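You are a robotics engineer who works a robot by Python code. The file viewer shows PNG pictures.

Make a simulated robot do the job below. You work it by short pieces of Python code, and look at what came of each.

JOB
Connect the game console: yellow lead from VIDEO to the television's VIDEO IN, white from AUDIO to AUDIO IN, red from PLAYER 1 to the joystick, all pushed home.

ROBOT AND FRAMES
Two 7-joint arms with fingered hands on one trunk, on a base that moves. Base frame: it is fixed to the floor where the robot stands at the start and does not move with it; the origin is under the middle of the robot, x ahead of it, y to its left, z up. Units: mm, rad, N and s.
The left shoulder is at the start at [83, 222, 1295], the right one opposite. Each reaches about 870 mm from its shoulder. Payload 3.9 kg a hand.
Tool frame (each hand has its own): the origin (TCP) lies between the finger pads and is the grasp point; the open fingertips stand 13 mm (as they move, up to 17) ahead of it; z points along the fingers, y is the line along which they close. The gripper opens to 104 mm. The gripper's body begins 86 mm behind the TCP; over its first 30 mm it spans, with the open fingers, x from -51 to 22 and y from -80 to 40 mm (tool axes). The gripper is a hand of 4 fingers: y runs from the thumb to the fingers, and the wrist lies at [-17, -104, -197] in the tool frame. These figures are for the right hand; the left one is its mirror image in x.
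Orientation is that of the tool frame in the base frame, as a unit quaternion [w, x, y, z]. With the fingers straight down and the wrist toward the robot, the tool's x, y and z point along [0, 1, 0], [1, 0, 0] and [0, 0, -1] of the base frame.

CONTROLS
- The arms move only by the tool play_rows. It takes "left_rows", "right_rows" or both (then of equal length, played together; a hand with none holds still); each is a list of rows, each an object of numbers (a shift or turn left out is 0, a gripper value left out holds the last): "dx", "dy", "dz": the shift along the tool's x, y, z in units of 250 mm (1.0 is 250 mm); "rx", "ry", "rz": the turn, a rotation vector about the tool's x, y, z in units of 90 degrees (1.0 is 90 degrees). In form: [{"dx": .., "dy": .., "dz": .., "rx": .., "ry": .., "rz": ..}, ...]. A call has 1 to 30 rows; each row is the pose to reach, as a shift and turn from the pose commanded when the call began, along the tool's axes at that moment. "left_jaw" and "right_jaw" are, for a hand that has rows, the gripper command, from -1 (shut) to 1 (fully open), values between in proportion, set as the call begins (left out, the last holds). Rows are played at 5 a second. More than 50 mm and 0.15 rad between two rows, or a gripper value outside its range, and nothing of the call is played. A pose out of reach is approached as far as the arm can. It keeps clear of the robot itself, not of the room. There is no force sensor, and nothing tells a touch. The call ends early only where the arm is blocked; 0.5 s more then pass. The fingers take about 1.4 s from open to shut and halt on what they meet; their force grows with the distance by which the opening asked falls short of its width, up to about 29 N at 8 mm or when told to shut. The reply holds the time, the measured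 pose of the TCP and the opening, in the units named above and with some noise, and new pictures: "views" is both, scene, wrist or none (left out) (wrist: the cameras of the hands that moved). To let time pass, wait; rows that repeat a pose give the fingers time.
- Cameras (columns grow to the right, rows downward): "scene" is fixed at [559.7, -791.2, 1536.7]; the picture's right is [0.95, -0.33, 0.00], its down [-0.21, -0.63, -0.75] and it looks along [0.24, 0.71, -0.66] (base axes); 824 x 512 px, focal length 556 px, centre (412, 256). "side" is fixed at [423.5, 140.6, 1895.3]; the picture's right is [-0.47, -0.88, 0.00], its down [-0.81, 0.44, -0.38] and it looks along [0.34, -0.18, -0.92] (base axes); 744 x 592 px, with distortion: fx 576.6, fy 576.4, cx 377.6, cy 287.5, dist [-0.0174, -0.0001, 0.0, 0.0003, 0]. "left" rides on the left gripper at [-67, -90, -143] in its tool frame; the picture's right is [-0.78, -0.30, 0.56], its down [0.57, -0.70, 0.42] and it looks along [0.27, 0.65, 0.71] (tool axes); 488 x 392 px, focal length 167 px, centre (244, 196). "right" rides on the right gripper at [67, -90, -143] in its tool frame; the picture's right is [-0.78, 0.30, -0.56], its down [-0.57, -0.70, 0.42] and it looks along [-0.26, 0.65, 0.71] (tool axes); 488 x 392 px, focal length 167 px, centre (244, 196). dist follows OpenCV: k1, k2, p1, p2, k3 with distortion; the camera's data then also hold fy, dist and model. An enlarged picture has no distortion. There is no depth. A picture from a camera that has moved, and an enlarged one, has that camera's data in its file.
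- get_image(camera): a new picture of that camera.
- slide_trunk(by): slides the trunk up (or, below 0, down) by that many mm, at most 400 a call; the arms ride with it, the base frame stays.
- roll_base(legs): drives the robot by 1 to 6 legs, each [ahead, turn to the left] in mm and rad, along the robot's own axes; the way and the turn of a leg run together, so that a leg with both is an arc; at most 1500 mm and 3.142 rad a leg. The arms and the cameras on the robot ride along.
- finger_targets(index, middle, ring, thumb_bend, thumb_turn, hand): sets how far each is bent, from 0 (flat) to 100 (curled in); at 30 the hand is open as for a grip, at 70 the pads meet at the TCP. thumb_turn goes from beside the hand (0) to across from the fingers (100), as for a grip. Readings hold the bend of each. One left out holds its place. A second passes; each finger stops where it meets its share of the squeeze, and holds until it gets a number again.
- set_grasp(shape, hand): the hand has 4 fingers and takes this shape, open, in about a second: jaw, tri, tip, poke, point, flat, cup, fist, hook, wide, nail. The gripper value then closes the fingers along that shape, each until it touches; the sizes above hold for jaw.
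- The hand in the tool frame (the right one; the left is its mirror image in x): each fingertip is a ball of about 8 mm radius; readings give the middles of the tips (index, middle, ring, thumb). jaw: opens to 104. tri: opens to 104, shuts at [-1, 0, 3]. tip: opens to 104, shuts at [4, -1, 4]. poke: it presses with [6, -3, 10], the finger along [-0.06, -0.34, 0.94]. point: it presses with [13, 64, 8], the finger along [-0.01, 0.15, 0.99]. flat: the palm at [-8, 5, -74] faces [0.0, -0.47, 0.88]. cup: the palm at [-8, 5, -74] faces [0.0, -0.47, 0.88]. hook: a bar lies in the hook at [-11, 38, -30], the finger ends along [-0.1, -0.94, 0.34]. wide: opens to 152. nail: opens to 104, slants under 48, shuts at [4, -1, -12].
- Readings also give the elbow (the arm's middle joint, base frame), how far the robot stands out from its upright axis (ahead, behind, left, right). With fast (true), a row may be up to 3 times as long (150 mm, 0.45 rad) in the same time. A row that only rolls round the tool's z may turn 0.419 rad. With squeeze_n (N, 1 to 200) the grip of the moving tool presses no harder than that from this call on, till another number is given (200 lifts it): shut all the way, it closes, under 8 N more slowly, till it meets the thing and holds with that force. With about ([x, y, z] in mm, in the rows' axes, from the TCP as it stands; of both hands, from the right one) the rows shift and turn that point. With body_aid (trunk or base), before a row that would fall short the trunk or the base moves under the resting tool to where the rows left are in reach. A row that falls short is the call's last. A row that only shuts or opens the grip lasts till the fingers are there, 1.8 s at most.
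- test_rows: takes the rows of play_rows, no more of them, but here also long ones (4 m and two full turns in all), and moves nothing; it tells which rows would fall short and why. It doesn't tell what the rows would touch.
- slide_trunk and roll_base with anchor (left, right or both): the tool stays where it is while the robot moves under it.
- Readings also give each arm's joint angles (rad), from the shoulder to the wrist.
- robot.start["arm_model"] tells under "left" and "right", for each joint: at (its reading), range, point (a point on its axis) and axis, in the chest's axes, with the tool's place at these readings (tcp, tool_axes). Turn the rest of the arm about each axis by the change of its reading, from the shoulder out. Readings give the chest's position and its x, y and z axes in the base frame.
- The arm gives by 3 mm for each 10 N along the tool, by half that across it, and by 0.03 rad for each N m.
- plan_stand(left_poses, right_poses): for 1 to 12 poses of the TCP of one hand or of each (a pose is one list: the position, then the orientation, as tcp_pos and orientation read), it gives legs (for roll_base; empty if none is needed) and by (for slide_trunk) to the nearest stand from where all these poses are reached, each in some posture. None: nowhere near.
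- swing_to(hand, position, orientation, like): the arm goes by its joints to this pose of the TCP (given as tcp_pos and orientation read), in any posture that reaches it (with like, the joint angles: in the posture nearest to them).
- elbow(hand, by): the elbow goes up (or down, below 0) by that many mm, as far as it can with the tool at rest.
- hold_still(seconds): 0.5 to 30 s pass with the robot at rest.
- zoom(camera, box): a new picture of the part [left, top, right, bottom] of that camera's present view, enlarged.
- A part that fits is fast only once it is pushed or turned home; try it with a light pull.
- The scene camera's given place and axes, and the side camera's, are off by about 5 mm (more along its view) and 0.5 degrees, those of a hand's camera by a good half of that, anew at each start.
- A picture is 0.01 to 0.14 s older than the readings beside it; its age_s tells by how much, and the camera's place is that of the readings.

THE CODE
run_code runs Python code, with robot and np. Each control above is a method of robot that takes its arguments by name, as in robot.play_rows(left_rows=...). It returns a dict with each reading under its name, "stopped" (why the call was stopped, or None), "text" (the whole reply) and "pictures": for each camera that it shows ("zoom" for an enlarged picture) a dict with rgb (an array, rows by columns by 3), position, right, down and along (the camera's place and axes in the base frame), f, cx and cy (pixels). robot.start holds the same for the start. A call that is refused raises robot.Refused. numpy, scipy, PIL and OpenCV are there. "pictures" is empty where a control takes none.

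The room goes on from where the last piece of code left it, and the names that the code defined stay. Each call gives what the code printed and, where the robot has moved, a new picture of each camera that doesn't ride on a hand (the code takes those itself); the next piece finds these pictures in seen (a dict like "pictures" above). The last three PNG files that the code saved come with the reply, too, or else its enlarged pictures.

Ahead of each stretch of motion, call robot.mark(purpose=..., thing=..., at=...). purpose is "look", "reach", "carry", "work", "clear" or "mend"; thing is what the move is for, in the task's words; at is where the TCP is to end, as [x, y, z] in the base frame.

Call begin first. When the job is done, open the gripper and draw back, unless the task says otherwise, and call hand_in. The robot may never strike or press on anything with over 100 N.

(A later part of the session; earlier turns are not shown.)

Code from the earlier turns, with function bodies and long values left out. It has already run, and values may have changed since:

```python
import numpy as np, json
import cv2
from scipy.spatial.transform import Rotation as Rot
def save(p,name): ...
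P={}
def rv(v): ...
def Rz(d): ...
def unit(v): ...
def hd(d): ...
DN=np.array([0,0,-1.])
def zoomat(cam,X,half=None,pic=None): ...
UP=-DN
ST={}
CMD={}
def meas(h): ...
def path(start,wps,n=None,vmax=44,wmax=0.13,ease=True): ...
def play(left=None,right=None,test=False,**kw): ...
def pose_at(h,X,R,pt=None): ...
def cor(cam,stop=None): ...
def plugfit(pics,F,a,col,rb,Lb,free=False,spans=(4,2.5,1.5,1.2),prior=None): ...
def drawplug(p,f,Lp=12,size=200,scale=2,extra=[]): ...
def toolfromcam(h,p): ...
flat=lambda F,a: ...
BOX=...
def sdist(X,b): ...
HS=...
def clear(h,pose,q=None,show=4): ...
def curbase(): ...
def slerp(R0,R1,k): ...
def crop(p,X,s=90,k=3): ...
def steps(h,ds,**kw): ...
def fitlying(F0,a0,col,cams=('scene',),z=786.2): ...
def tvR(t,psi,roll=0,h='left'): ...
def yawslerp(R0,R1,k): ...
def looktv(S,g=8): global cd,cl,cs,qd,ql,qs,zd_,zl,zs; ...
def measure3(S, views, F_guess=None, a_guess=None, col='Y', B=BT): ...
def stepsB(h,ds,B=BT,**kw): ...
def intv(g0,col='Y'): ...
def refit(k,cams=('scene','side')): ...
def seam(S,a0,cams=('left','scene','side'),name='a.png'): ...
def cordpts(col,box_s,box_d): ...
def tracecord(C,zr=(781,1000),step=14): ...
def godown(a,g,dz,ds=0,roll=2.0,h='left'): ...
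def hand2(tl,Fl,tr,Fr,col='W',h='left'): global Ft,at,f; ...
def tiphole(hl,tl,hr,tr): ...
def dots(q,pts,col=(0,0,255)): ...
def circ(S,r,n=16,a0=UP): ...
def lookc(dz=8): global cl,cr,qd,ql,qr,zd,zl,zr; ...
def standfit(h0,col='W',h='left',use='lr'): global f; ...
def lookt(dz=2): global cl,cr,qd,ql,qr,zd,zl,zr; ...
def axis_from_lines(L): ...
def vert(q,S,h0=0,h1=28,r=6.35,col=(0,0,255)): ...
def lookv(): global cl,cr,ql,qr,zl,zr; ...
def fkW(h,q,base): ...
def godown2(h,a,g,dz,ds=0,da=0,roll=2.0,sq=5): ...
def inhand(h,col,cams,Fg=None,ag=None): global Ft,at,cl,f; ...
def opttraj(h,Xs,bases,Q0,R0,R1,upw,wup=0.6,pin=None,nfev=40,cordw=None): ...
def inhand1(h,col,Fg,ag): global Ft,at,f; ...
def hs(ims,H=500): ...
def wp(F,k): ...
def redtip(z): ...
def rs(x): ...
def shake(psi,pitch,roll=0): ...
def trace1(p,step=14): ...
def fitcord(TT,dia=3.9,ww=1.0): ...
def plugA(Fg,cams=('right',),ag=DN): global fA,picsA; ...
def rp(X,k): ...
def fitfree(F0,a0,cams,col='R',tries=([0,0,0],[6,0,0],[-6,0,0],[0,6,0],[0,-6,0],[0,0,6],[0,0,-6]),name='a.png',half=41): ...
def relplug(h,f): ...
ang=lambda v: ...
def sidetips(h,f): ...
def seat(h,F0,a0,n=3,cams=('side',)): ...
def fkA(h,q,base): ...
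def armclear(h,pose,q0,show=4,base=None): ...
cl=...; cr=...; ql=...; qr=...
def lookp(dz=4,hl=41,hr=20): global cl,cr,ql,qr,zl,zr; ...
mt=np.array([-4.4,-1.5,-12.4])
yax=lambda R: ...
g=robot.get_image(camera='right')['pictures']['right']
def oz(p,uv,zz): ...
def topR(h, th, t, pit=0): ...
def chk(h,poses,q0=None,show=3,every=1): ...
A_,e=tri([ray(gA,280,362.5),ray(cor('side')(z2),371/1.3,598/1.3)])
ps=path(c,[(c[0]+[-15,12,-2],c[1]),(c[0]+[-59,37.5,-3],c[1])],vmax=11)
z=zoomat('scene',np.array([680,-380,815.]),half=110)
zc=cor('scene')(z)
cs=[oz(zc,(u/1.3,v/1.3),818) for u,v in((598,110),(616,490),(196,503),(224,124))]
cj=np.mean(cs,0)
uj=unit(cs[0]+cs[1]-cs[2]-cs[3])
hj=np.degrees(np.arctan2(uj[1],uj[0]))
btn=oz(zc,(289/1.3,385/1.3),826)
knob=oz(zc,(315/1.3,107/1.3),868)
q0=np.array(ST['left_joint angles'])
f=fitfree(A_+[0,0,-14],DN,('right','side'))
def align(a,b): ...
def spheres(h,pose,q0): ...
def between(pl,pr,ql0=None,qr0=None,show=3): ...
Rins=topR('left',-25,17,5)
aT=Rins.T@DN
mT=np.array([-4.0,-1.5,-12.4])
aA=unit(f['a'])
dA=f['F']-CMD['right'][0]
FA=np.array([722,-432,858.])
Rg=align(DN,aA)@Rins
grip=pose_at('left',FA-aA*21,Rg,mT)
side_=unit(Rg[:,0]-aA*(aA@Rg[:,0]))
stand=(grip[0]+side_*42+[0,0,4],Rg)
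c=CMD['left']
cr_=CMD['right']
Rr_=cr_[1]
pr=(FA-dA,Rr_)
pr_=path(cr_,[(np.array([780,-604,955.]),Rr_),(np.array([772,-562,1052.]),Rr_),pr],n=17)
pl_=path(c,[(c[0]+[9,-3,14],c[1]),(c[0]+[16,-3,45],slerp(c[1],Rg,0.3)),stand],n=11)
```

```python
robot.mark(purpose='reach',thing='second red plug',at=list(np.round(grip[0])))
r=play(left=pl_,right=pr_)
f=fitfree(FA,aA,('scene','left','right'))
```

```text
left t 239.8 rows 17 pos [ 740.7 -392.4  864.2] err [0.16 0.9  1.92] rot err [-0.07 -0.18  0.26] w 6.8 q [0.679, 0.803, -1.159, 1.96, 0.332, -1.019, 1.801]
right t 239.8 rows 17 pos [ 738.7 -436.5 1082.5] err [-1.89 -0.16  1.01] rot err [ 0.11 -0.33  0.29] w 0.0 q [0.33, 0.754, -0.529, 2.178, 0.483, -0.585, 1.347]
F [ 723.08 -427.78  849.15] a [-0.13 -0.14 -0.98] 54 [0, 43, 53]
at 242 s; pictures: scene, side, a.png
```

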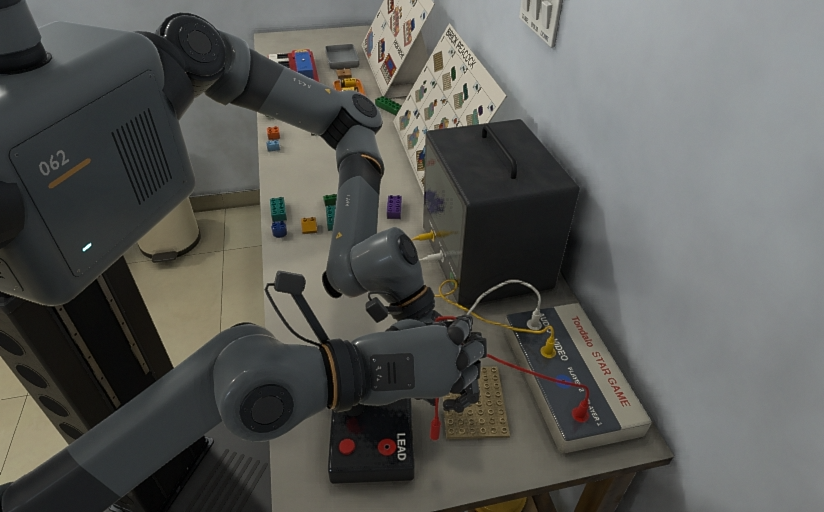

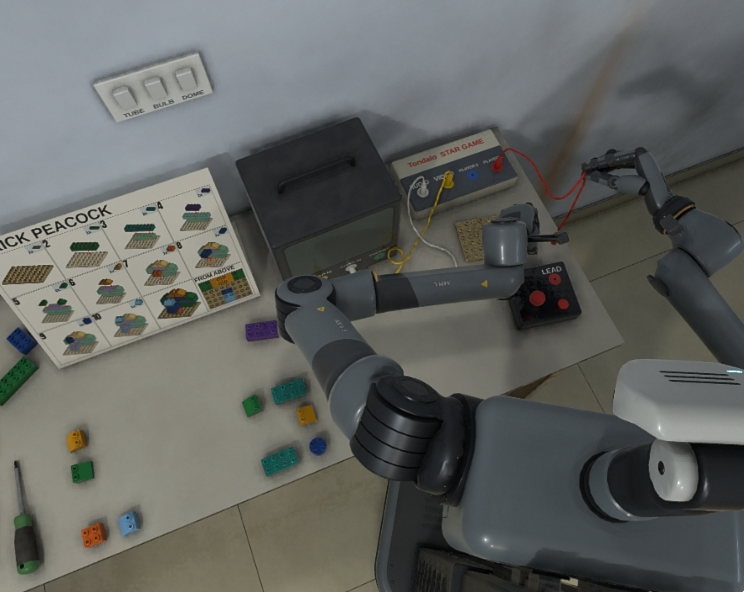

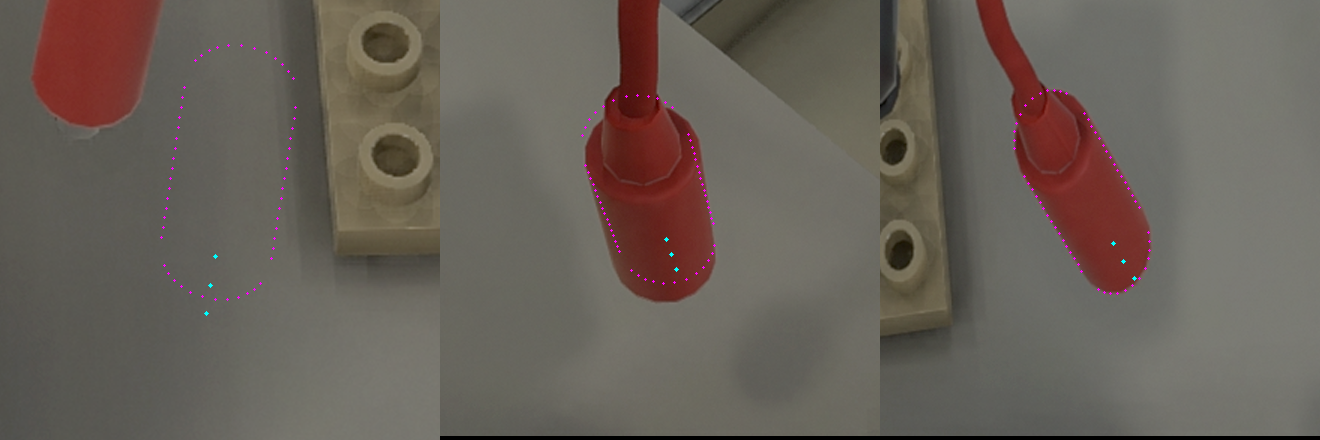

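```python
f=fitfree(FA,aA,('scene','left','right'),name='a.png')
f2=fitfree(f['F'],f['a'],('scene','left','right'),name='b.png',tries=([0,0,0],[0,0,3],[0,0,-3],[3,0,0],[-3,0,0],[0,3,0],[0,-3,0]))
```

```text
F [ 720.2  -427.95  857.41] a [-0.09 -0.14 -0.99] 109 [53, 53, 53]
F [ 720.24 -427.96  857.48] a [-0.09 -0.14 -0.99] 110 [54, 53, 53]
at 242 s; pictures: a.png, b.png
```

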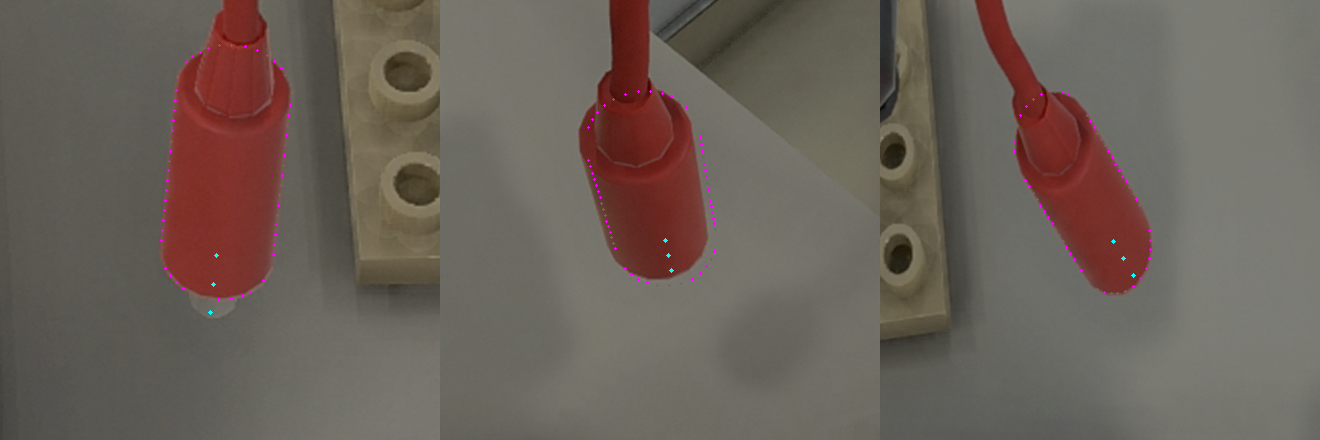

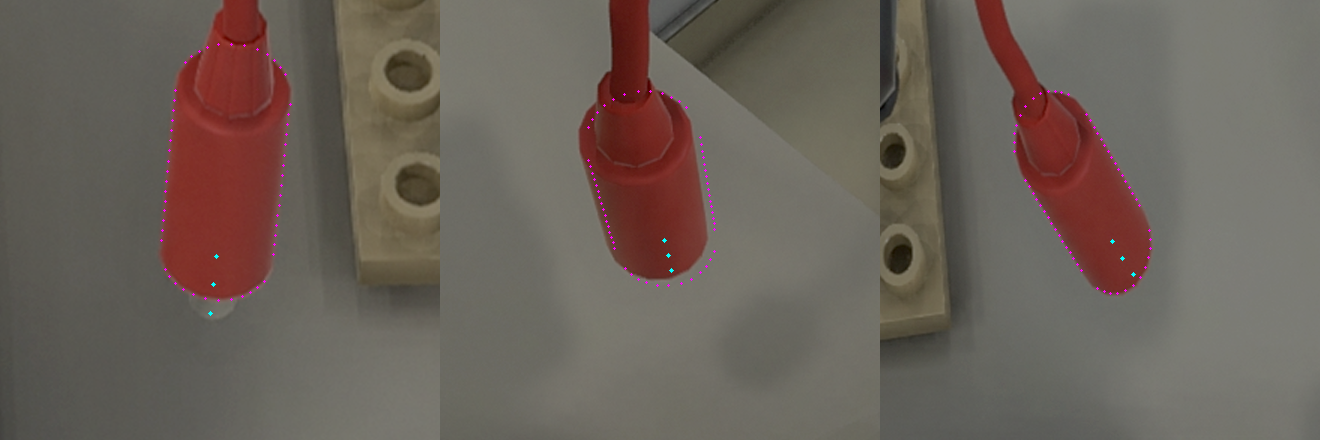

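```python
aA=unit(f2['a']); FA=f2['F']; Rg=align(DN,aA)@Rins
grip=pose_at('left',FA-aA*22,Rg,mT); err=np.array([0.2,0.8,1.2])
tg=(grip[0]-err*0.5,Rg)
r=play(left=path(CMD['left'],[tg],n=5),left_jaw=-0.42)
def topfit(F0,a0,cams=('scene','left','right')):
    global f
    f=fitfree(F0,a0,cams,tries=([0,0,0],[0,0,2],[0,0,-2],[2,0,0],[-2,0,0],[0,2,0],[0,-2,0]))
    z=zoomat('left',f['F']-f['a']*10,half=41); p=cor('left')(z); pt,Rt=toolfromcam('left',z)
    f1=plugfit([p],f['F'],f['a'],'R',6.35,27.9,spans=(4,3,2,1.5,1.2),prior=lambda F,a:np.r_[(a-f['a'])*60,(F-f['F'])[2]*2])
    Ft_,at_=Rt.T@(f1['F']-pt),Rt.T@f1['a']; T=np.array(ST['left_fingertips'])[[0,3]]; s=(Ft_-T.mean(0))@at_
    print('left-cam only F',f1['F'],f1['inl'],'| tool F',Ft_,'a',at_,'| axis at tips (tool)',Ft_-at_*s,'tips mid',T.mean(0),'behind face',s,'tips',T)
    save(drawplug(p,f1,9.8,size=300,scale=1.2),'b.png'); return Ft_,at_
topfit(FA,aA)
```

```text
left t 243.5 rows 5 pos [ 721.3 -426.6  867.4] err [-0.07  0.56  1.78] rot err [0.19 0.23 0.27] w 30.1 q [0.744, 0.679, -1.173, 1.881, 0.363, -1.093, 1.798]
F [ 721.06 -430.66  857.03] a [-0.08 -0.15 -0.99] 138 [54, 49, 53]
left-cam only F [ 719.86 -430.44  857.  ] 52 | tool F [-0.66  2.48  9.39] a [0.29 0.13 0.95] | axis at tips (tool) [ -7.13  -0.39 -11.62] tips mid [ -4.55  -0.5  -12.4 ] behind face 22.167506325394136 tips [[ -8.7  21.8 -12.3]
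 [ -0.4 -22.8 -12.5]]
at 244 s; pictures: scene, side, a.png, b.png
```

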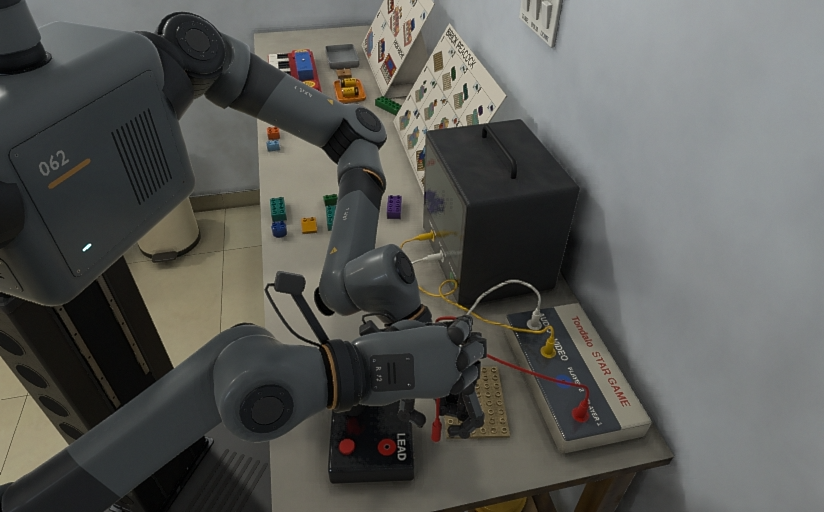

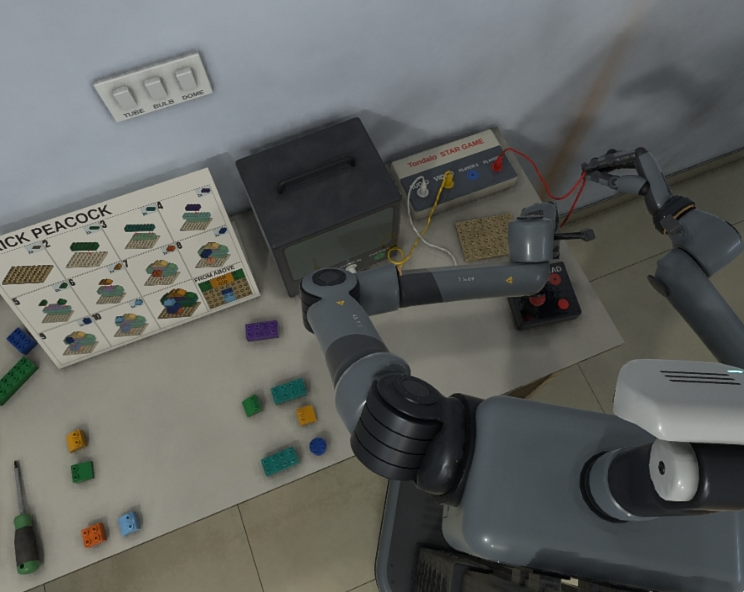

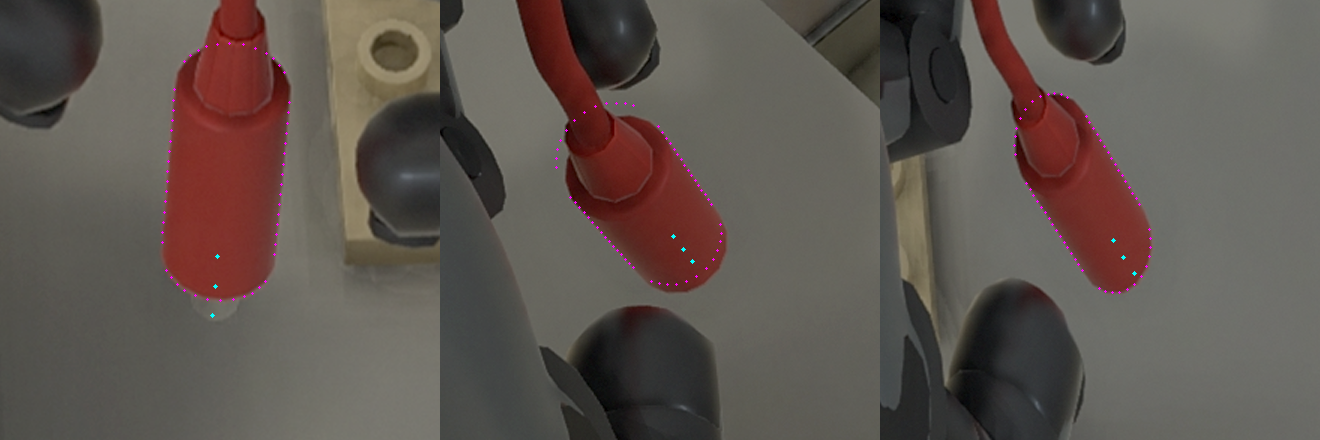

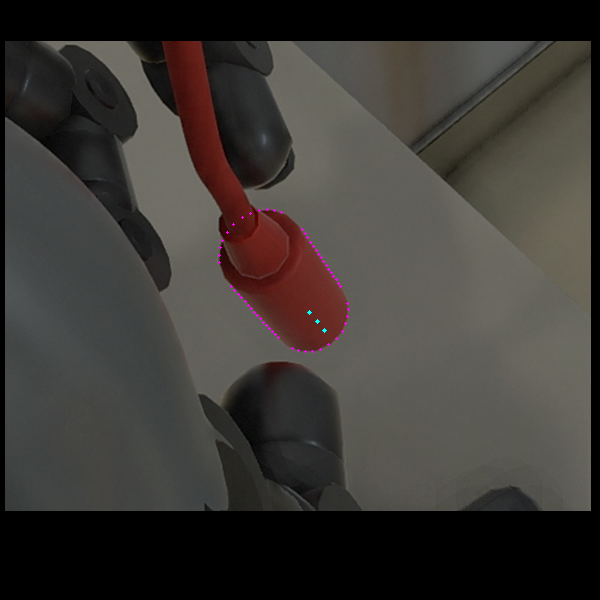

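```python
Ft_,at_=topfit(f['F'],f['a'])
print(meas('right')[0],ST.get('chest_position'))
g=robot.get_image(camera='scene'); print(g['time'],g['right_tcp_pos'] if 'right_tcp_pos' in g else None)
```

```text
F [ 721.06 -430.67  857.01] a [-0.08 -0.15 -0.99] 134 [54, 48, 52]
left-cam only F [ 719.88 -430.45  856.99] 52 | tool F [-0.66  2.5   9.4 ] a [0.29 0.13 0.95] | axis at tips (tool) [ -7.13  -0.39 -11.62] tips mid [ -4.55  -0.5  -12.4 ] behind face 22.18571940574952 tips [[ -8.7  21.8 -12.3]
 [ -0.4 -22.8 -12.5]]
[ 738.2 -436.6 1081.6] None
Traceback (most recent call last):
  File "code220", line 3, in <module>
    g=robot.get_image(camera='scene'); print(g['time'],g['right_tcp_pos'] if 'right_tcp_pos' in g else None)
                                             ~^^^^^^^^
KeyError: 'time'
at 244 s; pictures: a.png, b.png
```

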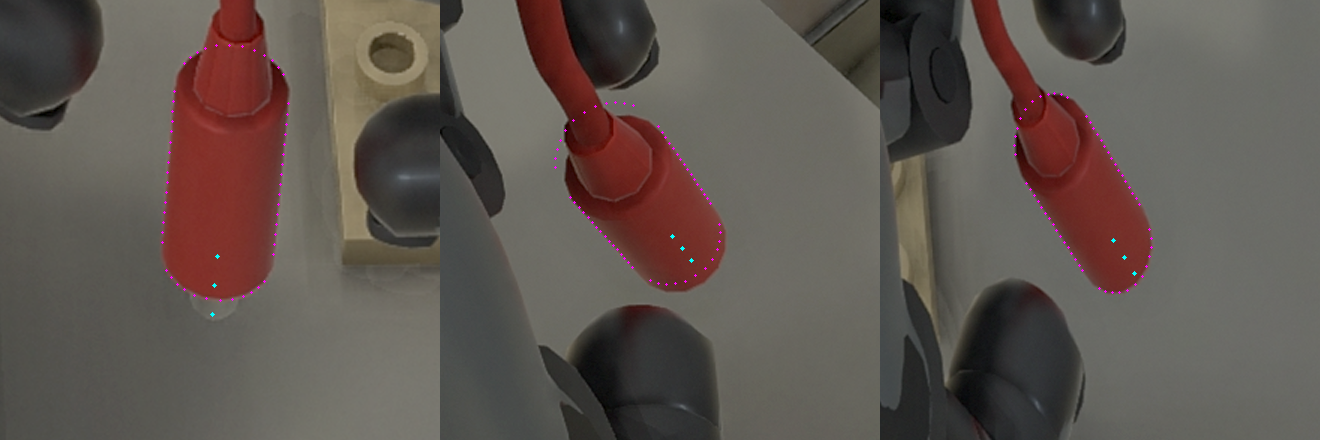

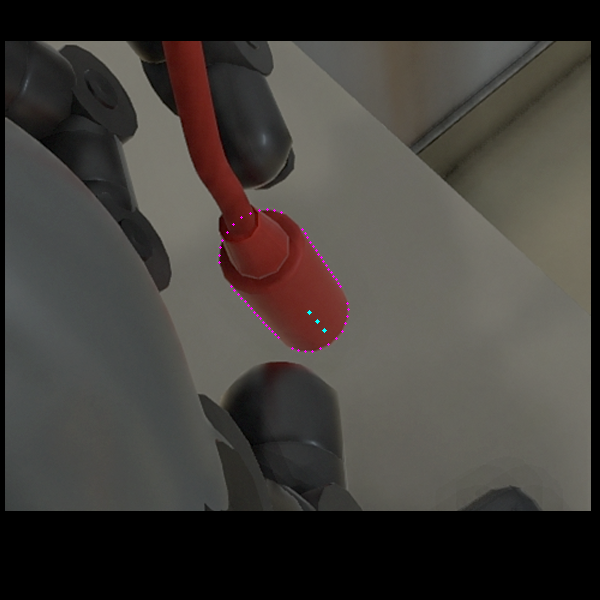

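```python
c=CMD['left']; d=c[1]@np.array([-2.4,0,0.7])
r=steps('left',[d,d],left_jaw=-1,squeeze_n=5)
Ft_,at_=topfit(f['F'],f['a'])
```

```text
left t 244.4 rows 2 pos [ 720.8 -429.3  867. ] err [0.52 0.07 0.94] rot err [0.1  0.17 0.3 ] w 14.7 q [0.745, 0.674, -1.173, 1.876, 0.361, -1.093, 1.798]
F [ 719.03 -429.19  857.  ] a [-0.08 -0.14 -0.99] 110 [46, 34, 39]
left-cam only F [ 719.06 -429.22  857.  ] 34 | tool F [ 1.98 -0.12 10.57] a [0.29 0.1  0.95] | axis at tips (tool) [ -5.02  -2.45 -12.52] tips mid [ -4.05  -3.6  -12.7 ] behind face 24.240675210560052 tips [[ -7.9  11.3 -12.4]
 [ -0.2 -18.5 -13. ]]
at 244 s; pictures: scene, side, a.png, b.png
```

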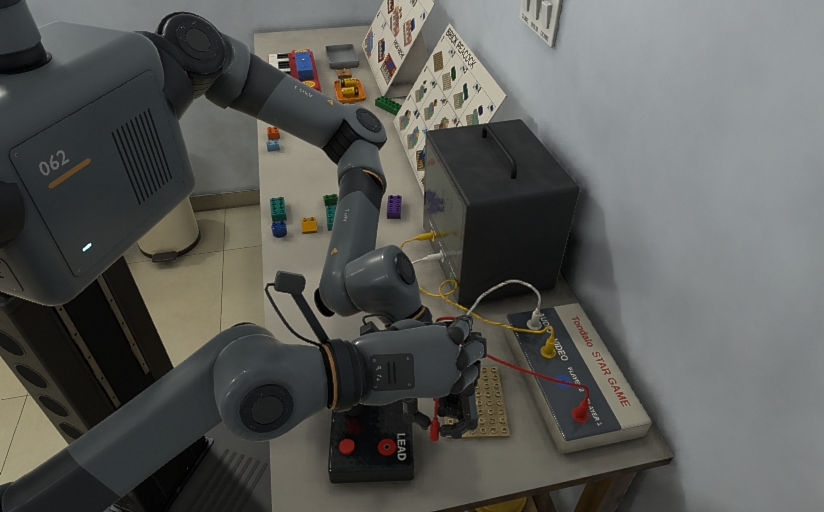

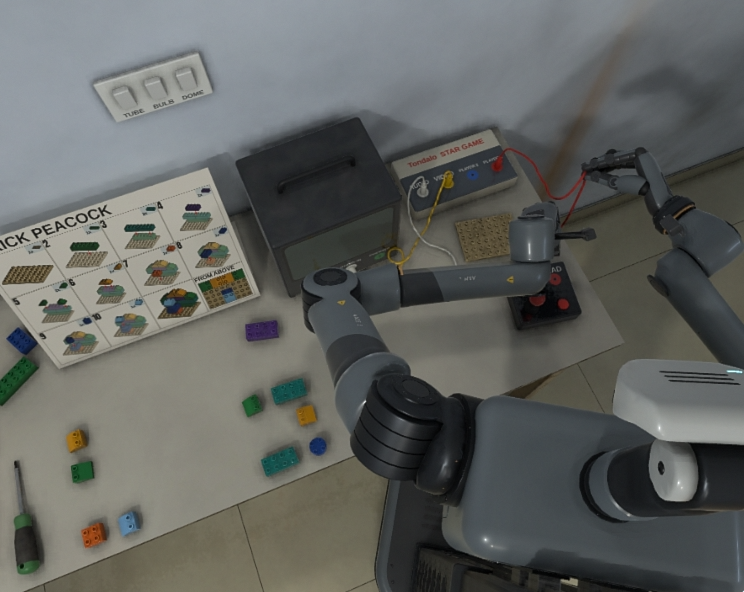

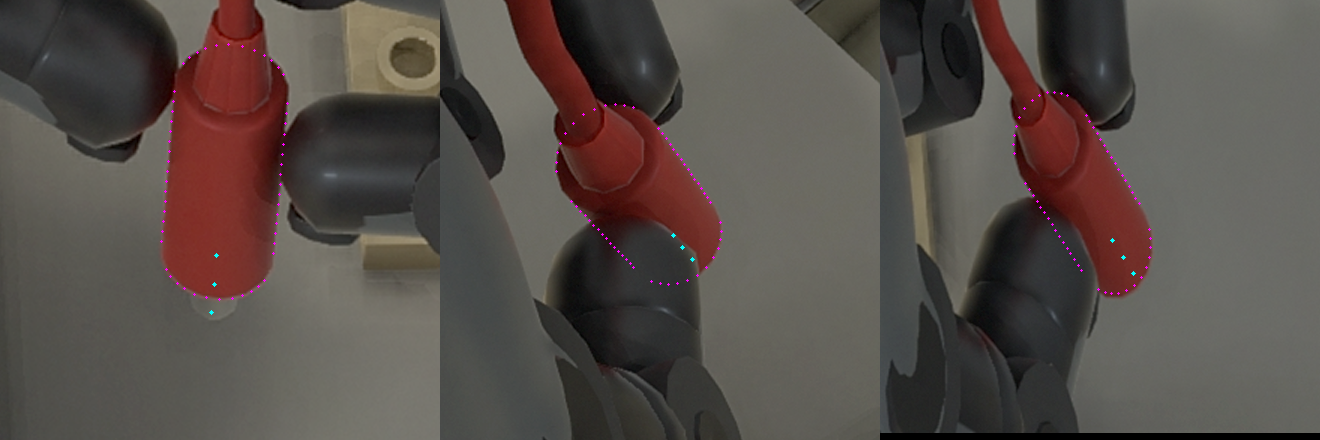

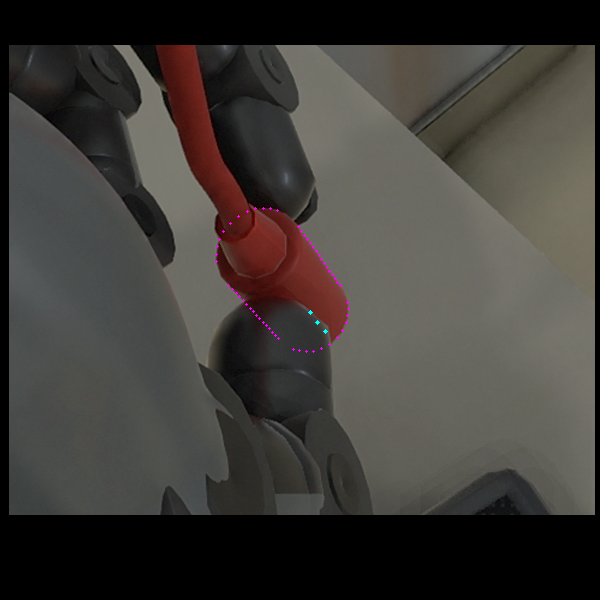

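```python
d=f['a']*2.0
r=steps('left',[d,d,d],left_jaw=-1,squeeze_n=8)
Ft_,at_=topfit(f['F'],f['a'])
```

```text
left t 245.6 rows 3 pos [ 719.7 -429.7  864.9] err [-0.42 -0.05  0.81] rot err [0.1  0.17 0.3 ] w 6.8 q [0.744, 0.668, -1.176, 1.871, 0.356, -1.091, 1.799]
F [ 715.79 -428.52  855.79] a [-0.16 -0.09 -0.98] 100 [48, 35, 38]
left-cam only F [ 715.09 -428.32  855.78] 30 | tool F [ 1.79 -3.11  8.67] a [0.3  0.   0.95] | axis at tips (tool) [ -4.92  -3.21 -12.67] tips mid [ -3.55  -3.05 -13.1 ] behind face 22.3669585874647 tips [[ -7.5   8.6 -11.3]
 [  0.4 -14.7 -14.9]]
at 246 s; pictures: scene, side, a.png, b.png
```

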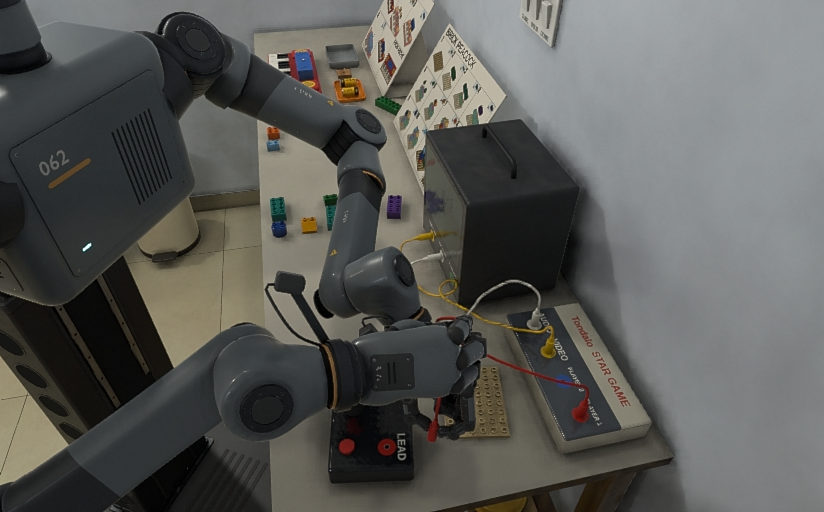

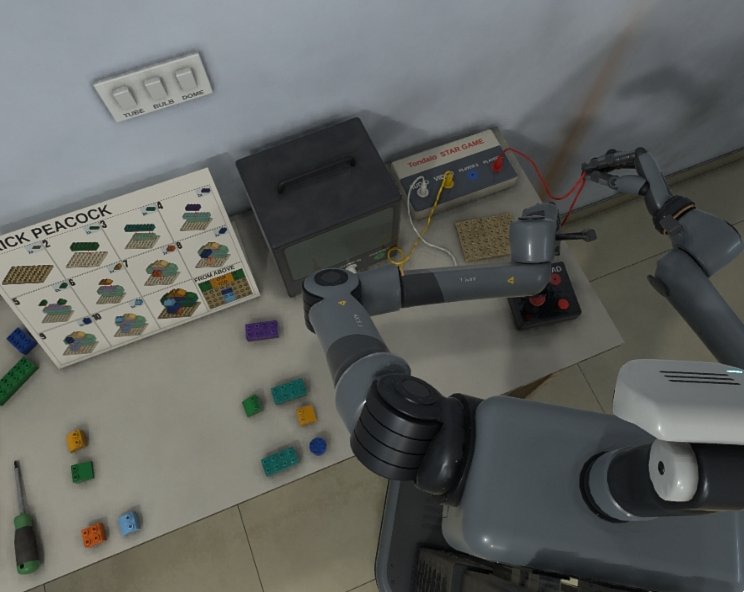

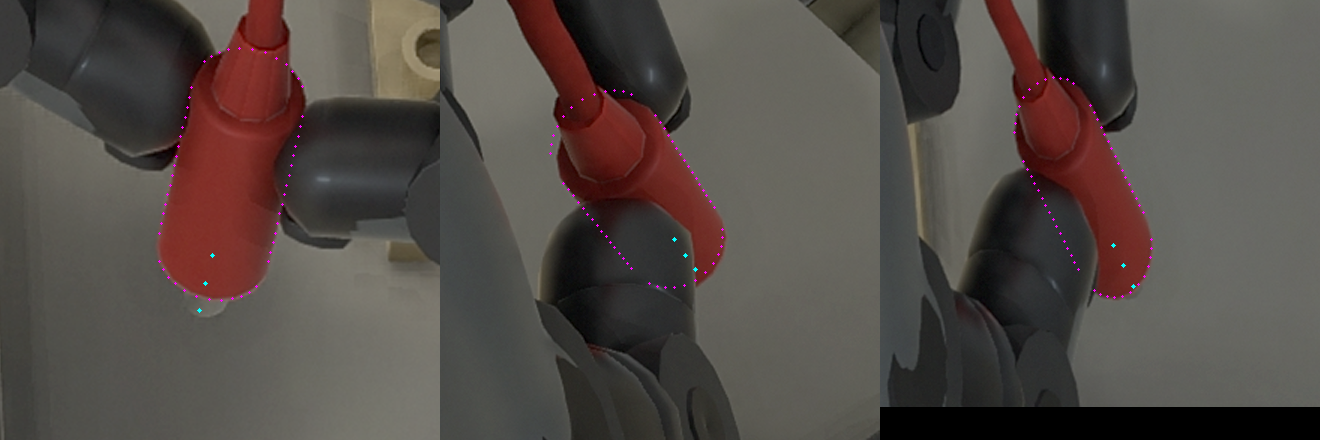

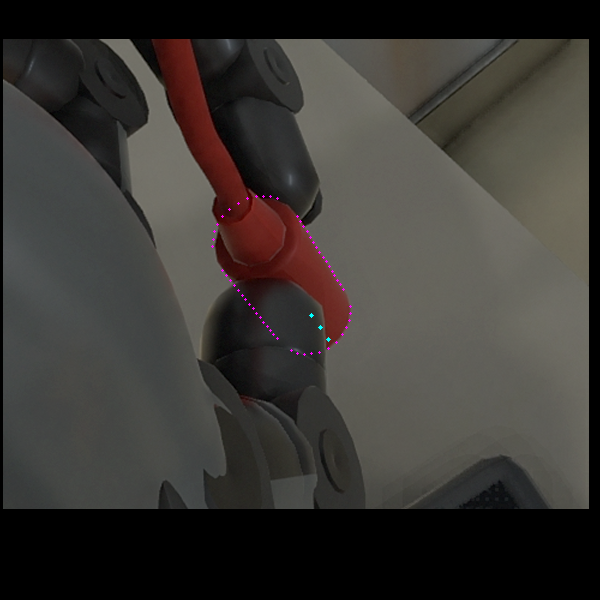

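```python
S=P['joy'].copy(); FtA,atA=Ft_.copy(),unit(at_+np.array([0,0.02,0]))
Rh=align(Rins@atA,DN)@Rins; print('DN in tool',Rh.T@DN)
hov=(S+[0,0,9.8+14]-Rh@FtA,Rh); home=(S+[0,0,-3]-Rh@FtA,Rh)
q0=np.array(ST['left_joint angles']); print(armclear('left',home,q0,show=5)[::2])
_,LS=spheres('left',(S+[0,0,12]-Rh@FtA,Rh),q0); _,LH=spheres('left',home,q0)
camt=np.array([67,-90,-143.]); ax_r,ax_d,ax_a=np.array([-0.78,0.30,-0.56]),np.array([-0.57,-0.70,0.42]),np.array([-0.26,0.65,0.71])
def segd(X,A,B):
    t=np.clip((X-A)@(B-A)/((B-A)@(B-A)),0,1); return np.linalg.norm(X-A-t*(B-A))
scene=np.array([559.7,-791.2,1536.7]); qr0=np.array(ST['right_joint angles']); Rr0=CMD['right'][1]; res=[]
rs=np.random.RandomState(1)
for i in range(700):
    R=Rz(np.radians(rs.uniform(0,35)))@Rr0@Rot.from_rotvec(np.radians([0,rs.uniform(-20,8),rs.uniform(-25,25)])).as_matrix()
    az,el,D=rs.uniform(15,50),rs.uniform(18,31),rs.uniform(200,300)
    C=S-D*(hd(az)*np.cos(np.radians(el))-UP*np.sin(np.radians(el))); p=C-R@camt; v=R.T@unit(S+[0,0,8]-C)
    if v@ax_a<=0 or abs(v@ax_r/(v@ax_a))>1.05 or abs(v@ax_d/(v@ax_a))>0.85: continue
    pose=(p,R); cl_=clear('right',pose,None,1)[0][0]
    tips=[p+R@np.array(t_) for t_ in([12,40,3],[-35,40,0],[0,-40,1])]; cl2=min(sdist(t_,b)[0]-12 for t_ in tips for b in BOX.values())
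    if min(cl_,cl2)<28: continue
    q,e,c2,pts=armclear('right',pose,qr0)
    if e>0 or c2[0][0]<28: continue
    _,RS=spheres('right',pose,qr0); dl=min(np.linalg.norm(x-y)-r1-r2 for _,x,r1 in LS+LH for _,y,r2 in RS)
    los=min(segd(y,C+unit(S-C)*30,S+[0,0,6])-r2 for n_,y,r2 in RS if n_ not in('cam','stalk')); los2=min(segd(y,scene,S)-r2 for _,y,r2 in RS)
    if dl<35 or los<15 or los2<20: continue
    res.append((D/10+el*0.8+az*0.25+np.linalg.norm(q-qr0)*4,az,el,D,pose,q,cl_,dl,los,los2))
res.sort(key=lambda x:x[0]); print(len(res))
for r_ in res[:6]: print(np.round(r_[:4]),np.round(r_[4][0]),np.round(r_[5],2),np.round(r_[6:]),'z',np.round(r_[4][1][:,2],2))
```

```text
DN in tool [0.3  0.02 0.95]
(array([ 0.7 ,  0.59, -1.33,  1.91,  0.13, -1.29,  1.88]), [(10, 'thIP', 'btn'), (11, 'thIP', 'joy'), (11, 'thbase', 'ball'), (12, 'iDIP', 'joy'), (18, 'thMP', 'ball')])
200
[ 53.  20.  20. 266.] [ 596. -497.  850.] [ 0.11  1.09 -0.9   1.74  0.49  0.56  0.96] [ 44. 104.  44.  65.] z [ 0.69  0.51 -0.51]
[ 53.  21.  26. 225.] [ 638. -492.  849.] [ 0.16  1.   -0.88  1.73  0.51  0.39  0.94] [46. 76. 46. 52.] z [ 0.68  0.49 -0.54]
[ 53.  17.  28. 227.] [ 633. -490.  858.] [ 0.07  0.99 -0.77  1.83  0.41  0.27  0.85] [54. 75. 47. 39.] z [ 0.68  0.38 -0.63]
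[ 54.  20.  29. 210.] [ 648. -507.  848.] [ 0.09  0.93 -0.74  1.79  0.38  0.17  0.84] [46. 81. 48. 58.] z [ 0.67  0.33 -0.67]
[ 54.  17.  23. 256.] [ 606. -475.  858.] [ 0.08  1.05 -0.88  1.79  0.52  0.5   1.03] [53. 88. 33. 44.] z [ 0.69  0.57 -0.44]
[ 54.  22.  28. 215.] [ 649. -493.  848.] [ 0.16  0.96 -0.85  1.73  0.51  0.33  0.96] [46. 74. 47. 56.] z [ 0.69  0.48 -0.55]
at 246 s; pictures: none, as the robot has not moved
```

```python
obs=res[1][4]
rel_=(np.array([738,-505,962.]),slerp(CMD['right'][1],obs[1],0.4))
c=CMD['left']; mid_=((c[0]+hov[0])/2+[0,0,6],slerp(c[1],Rh,0.5))
pl_=path(c,[mid_,hov],n=9); pr_=path(CMD['right'],[(np.array([740,-478,1035.]),slerp(CMD['right'][1],obs[1],0.2)),rel_],n=9)
chk('left',pl_,every=3)
for a_,b_ in zip(pl_,pr_):
    tail=a_[0]+a_[1]@(FtA-atA*40); print(between(a_,b_,show=1),'A chord',round(np.linalg.norm(tail-b_[0])),'B chord',round(np.linalg.norm(b_[0]-[944,-442,865])))
print(play(left=pl_,right=pr_,test=True)[:30])
```

```text
0 [ 716. -427.  864.] [ 0.74  0.67 -1.19  1.88  0.34 -1.11  1.8 ] 0 [(51, 'thIP', 'joy'), (56, 'thMP', 'ball'), (63, 'thIP', 'ball')]
3 [ 695. -417.  864.] [ 0.74  0.65 -1.22  1.94  0.28 -1.21  1.83] 0 [(39, 'thMP', 'ball'), (45, 'thIP', 'ball'), (51, 'thIP', 'joy')]
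6 [ 673. -407.  858.] [ 0.74  0.62 -1.28  1.97  0.21 -1.31  1.86] 0 [(26, 'thMP', 'ball'), (32, 'thIP', 'ball'), (40, 'thbase', 'ball')]
8 [ 664. -402.  852.] [ 0.73  0.61 -1.31  1.98  0.18 -1.35  1.87] 0 [(20, 'thMP', 'ball'), (28, 'thIP', 'ball'), (33, 'thIP', 'btn')]
[(47, 'cam', 'thMP')] A chord 182 B chord 292
[(55, 'cam', 'thMP')] A chord 175 B chord 285
[(66, 'cam', 'thMP')] A chord 168 B chord 277
[(70, 'cam', 'cap')] A chord 161 B chord 269
[(68, 'cam', 'cap')] A chord 155 B chord 260
[(68, 'cam', 'cap')] A chord 153 B chord 252
[(70, 'cam', 'cap')] A chord 152 B chord 246
[(72, 'cam', 'cap')] A chord 151 B chord 240
[(74, 'cam', 'cam')] A chord 152 B chord 236
every row is in reach
left fin
at 246 s; pictures: scene, side
```

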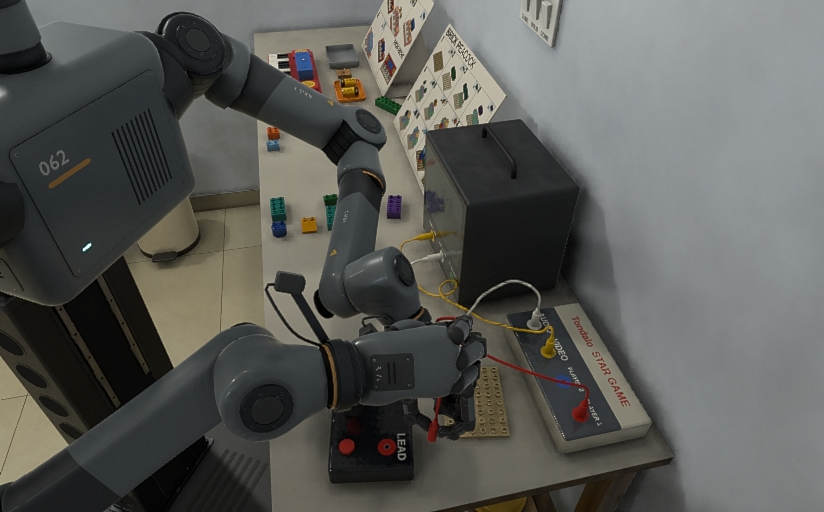

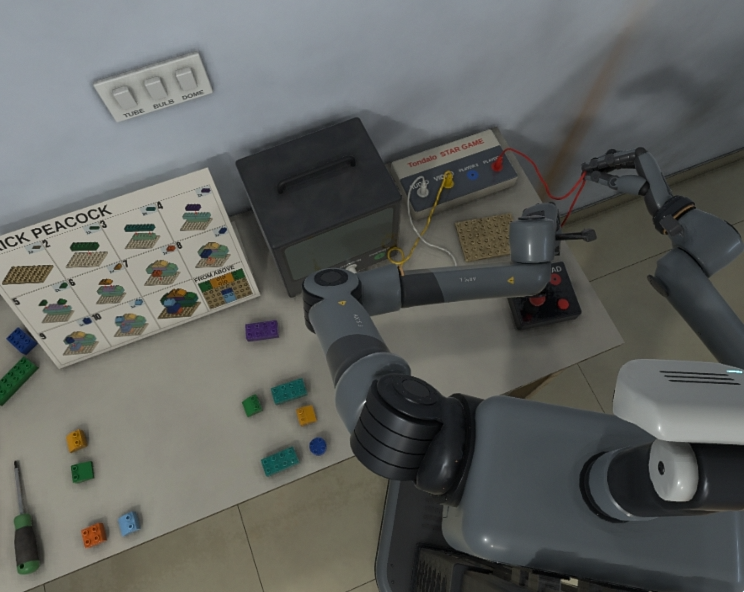

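```python
robot.mark(purpose='carry',thing='red plug to the joystick',at=list(np.round(hov[0])))
r=play(left=pl_,right=pr_)
g=robot.get_image(camera='right')['pictures']['right']; save(cv2.resize(g['rgb'],None,fx=2,fy=2,interpolation=cv2.INTER_CUBIC),'c.png')
```

```text
left t 247.9 rows 9 pos [ 664.6 -402.2  852.5] err [ 1.06 -0.17  0.22] rot err [0.09 0.01 0.14] w 6.5 q [0.738, 0.609, -1.304, 1.979, 0.185, -1.349, 1.871]
right t 247.9 rows 9 pos [ 738.8 -503.6  962.4] err [0.8 1.4 0.4] rot err [ 0.14  0.   -0.05] w 0.0 q [0.351, 0.89, -0.717, 1.855, 0.679, -0.086, 1.063]
at 248 s; pictures: scene, side, c.png
```

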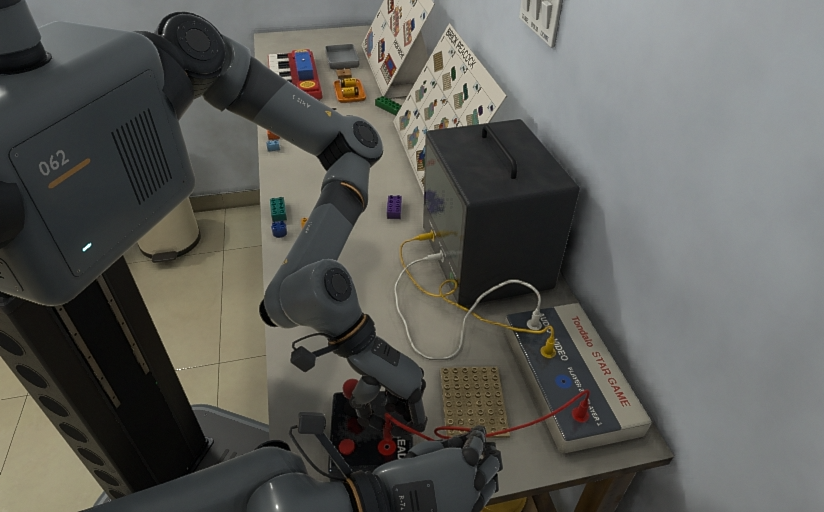

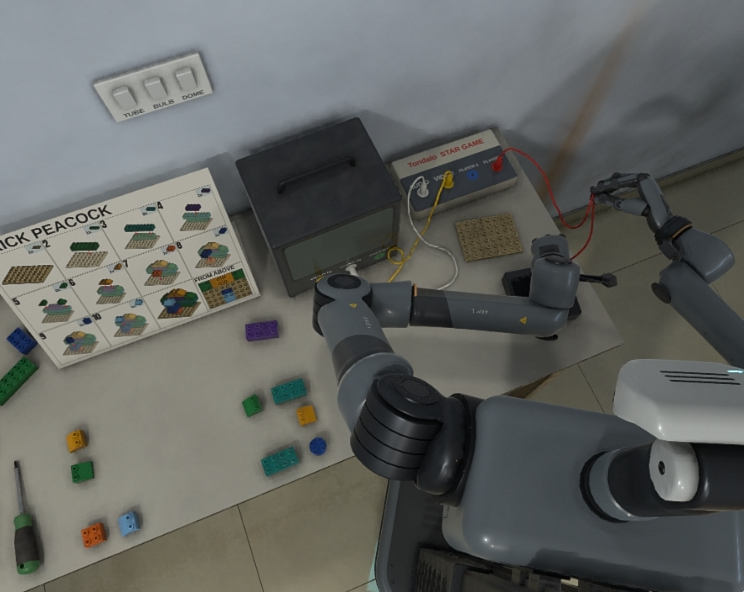

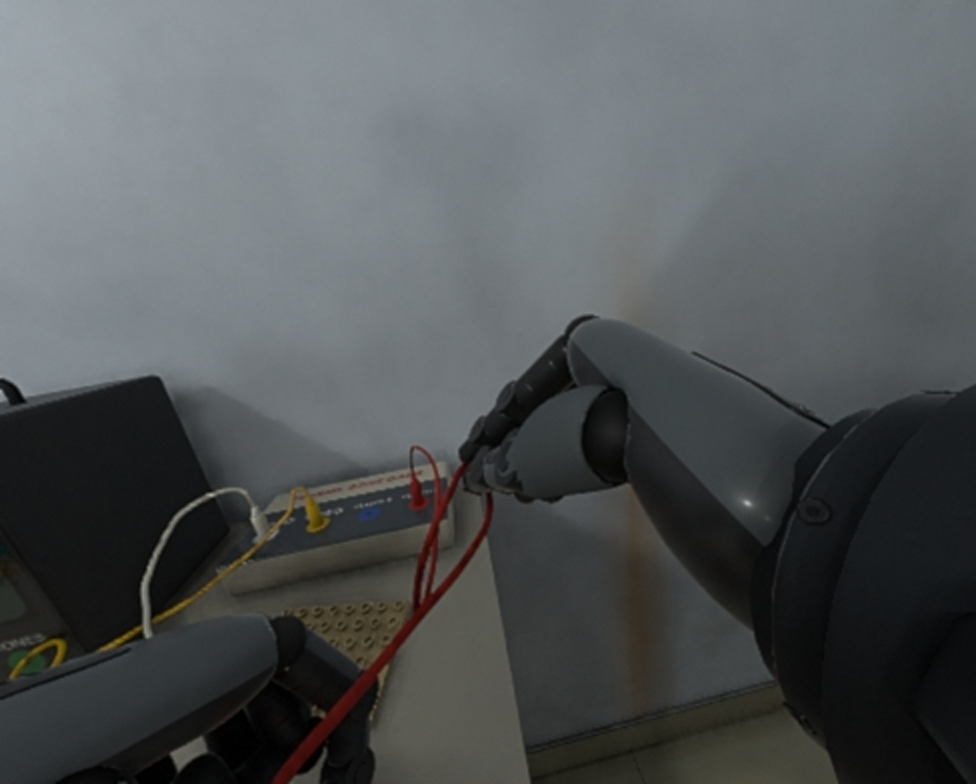

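```python
c=CMD['right']
robot.mark(purpose='clear',thing='red cord',at=list(np.round(obs[0])))
w=(c[0]-c[1][:,2]*25+[-20,0,-42],slerp(c[1],obs[1],0.4))
pr_=[c]+path(c,[w,obs],n=8)
chk('right',pr_,every=4); print([between(CMD['left'],b_,show=1) for b_ in pr_[::2]])
r=play(right=pr_,right_jaw=-0.35)
g=robot.get_image(camera='right')['pictures']['right']; save(cv2.resize(g['rgb'],None,fx=2,fy=2,interpolation=cv2.INTER_CUBIC),'c.png')
```

```text
0 [ 738. -505.  962.] [ 0.36  0.9  -0.73  1.85  0.69 -0.07  1.06] 0 [(133, 'thIP', 'joy'), (148, 'thMP', 'joy'), (152, 'cap', 'joy')]
4 [ 682. -516.  913.] [ 0.31  1.05 -0.86  1.81  0.68  0.22  0.99] 0 [(101, 'thIP', 'joy'), (109, 'cap', 'table'), (111, 'thIP', 'table')]
8 [ 638. -492.  849.] [ 0.2   1.03 -0.93  1.75  0.61  0.4   0.87] 0 [(46, 'thIP', 'table'), (47, 'cap', 'table'), (53, 'slab', 'table')]
[[(74, 'cam', 'cam')], [(80, 'iPIP', 'thIP')], [(85, 'iDIP', 'thIP')], [(88, 'iPIP', 'iDIP')], [(74, 'iDIP', 'iDIP')]]
right t 251.0 rows 9 pos [ 639.1 -491.   851.8] err [0.78 0.91 2.79] rot err [ 0.24 -0.37  0.04] w 34.1 q [0.19, 1.025, -0.915, 1.756, 0.599, 0.398, 0.878]
at 251 s; pictures: scene, side, c.png
```

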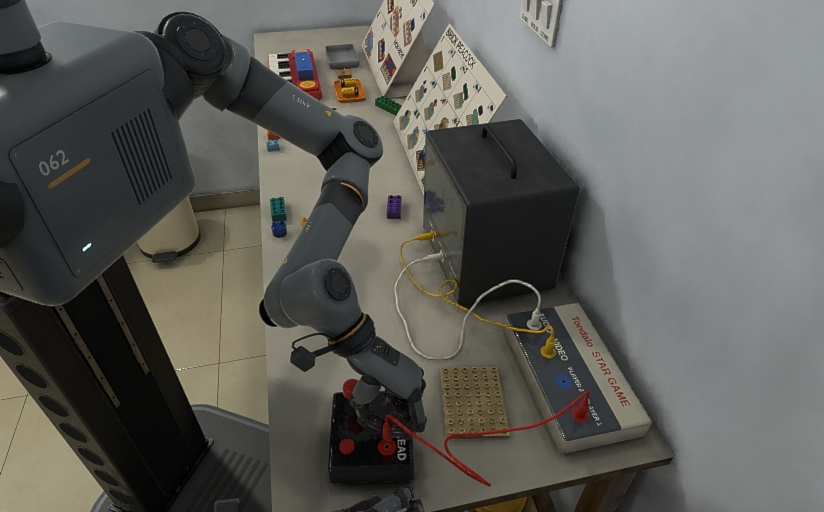

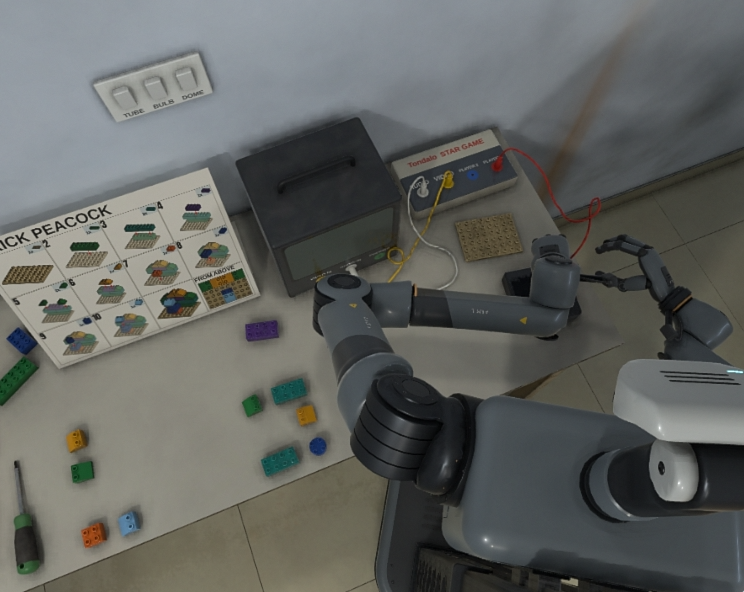

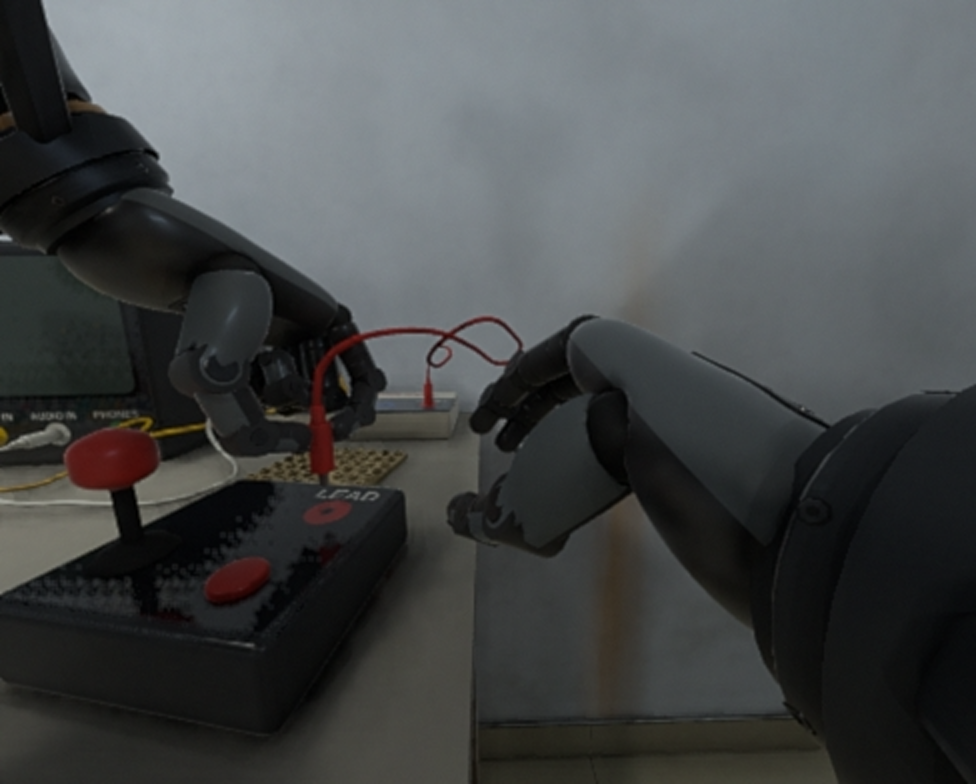

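```python
def lookj(dz=10,hr=24,s=190,k=2):
    global ql,qr,cl,cr
    X=S+[0,0,dz]; zl=zoomat('scene',X,half=None); zr=zoomat('right',X,half=hr); cl,cr=cor('scene')(zl),cor('right')(zr)
    ql,qr=crop(cl,X,s=s,k=k),crop(cr,X,s=s,k=k)
    im=np.hstack([ql['rgb'],qr['rgb']]); save(np.clip(255*(im/255.)**0.75,0,255).astype(np.uint8),'a.png'); print('cam',cr['position'])
f=fitfree(S+[0,0,24],DN,('scene','right','left'),name='b.png',tries=([0,0,0],[3,0,0],[-3,0,0],[0,3,0],[0,-3,0],[0,0,3],[0,0,-3])); print(f['F']-S,f['F']+f['a']*9.8-S)
lookj(dz=14,hr=30)
```

```text
F [ 661.98 -400.7   845.9 ] a [-0.02 -0.   -1.  ] 82 [37, 39, 28]
[ 1.82  0.65 26.15] [ 1.62  0.61 16.35]
cam [ 472.55 -474.09  921.66]
at 251 s; pictures: b.png, a.png
```

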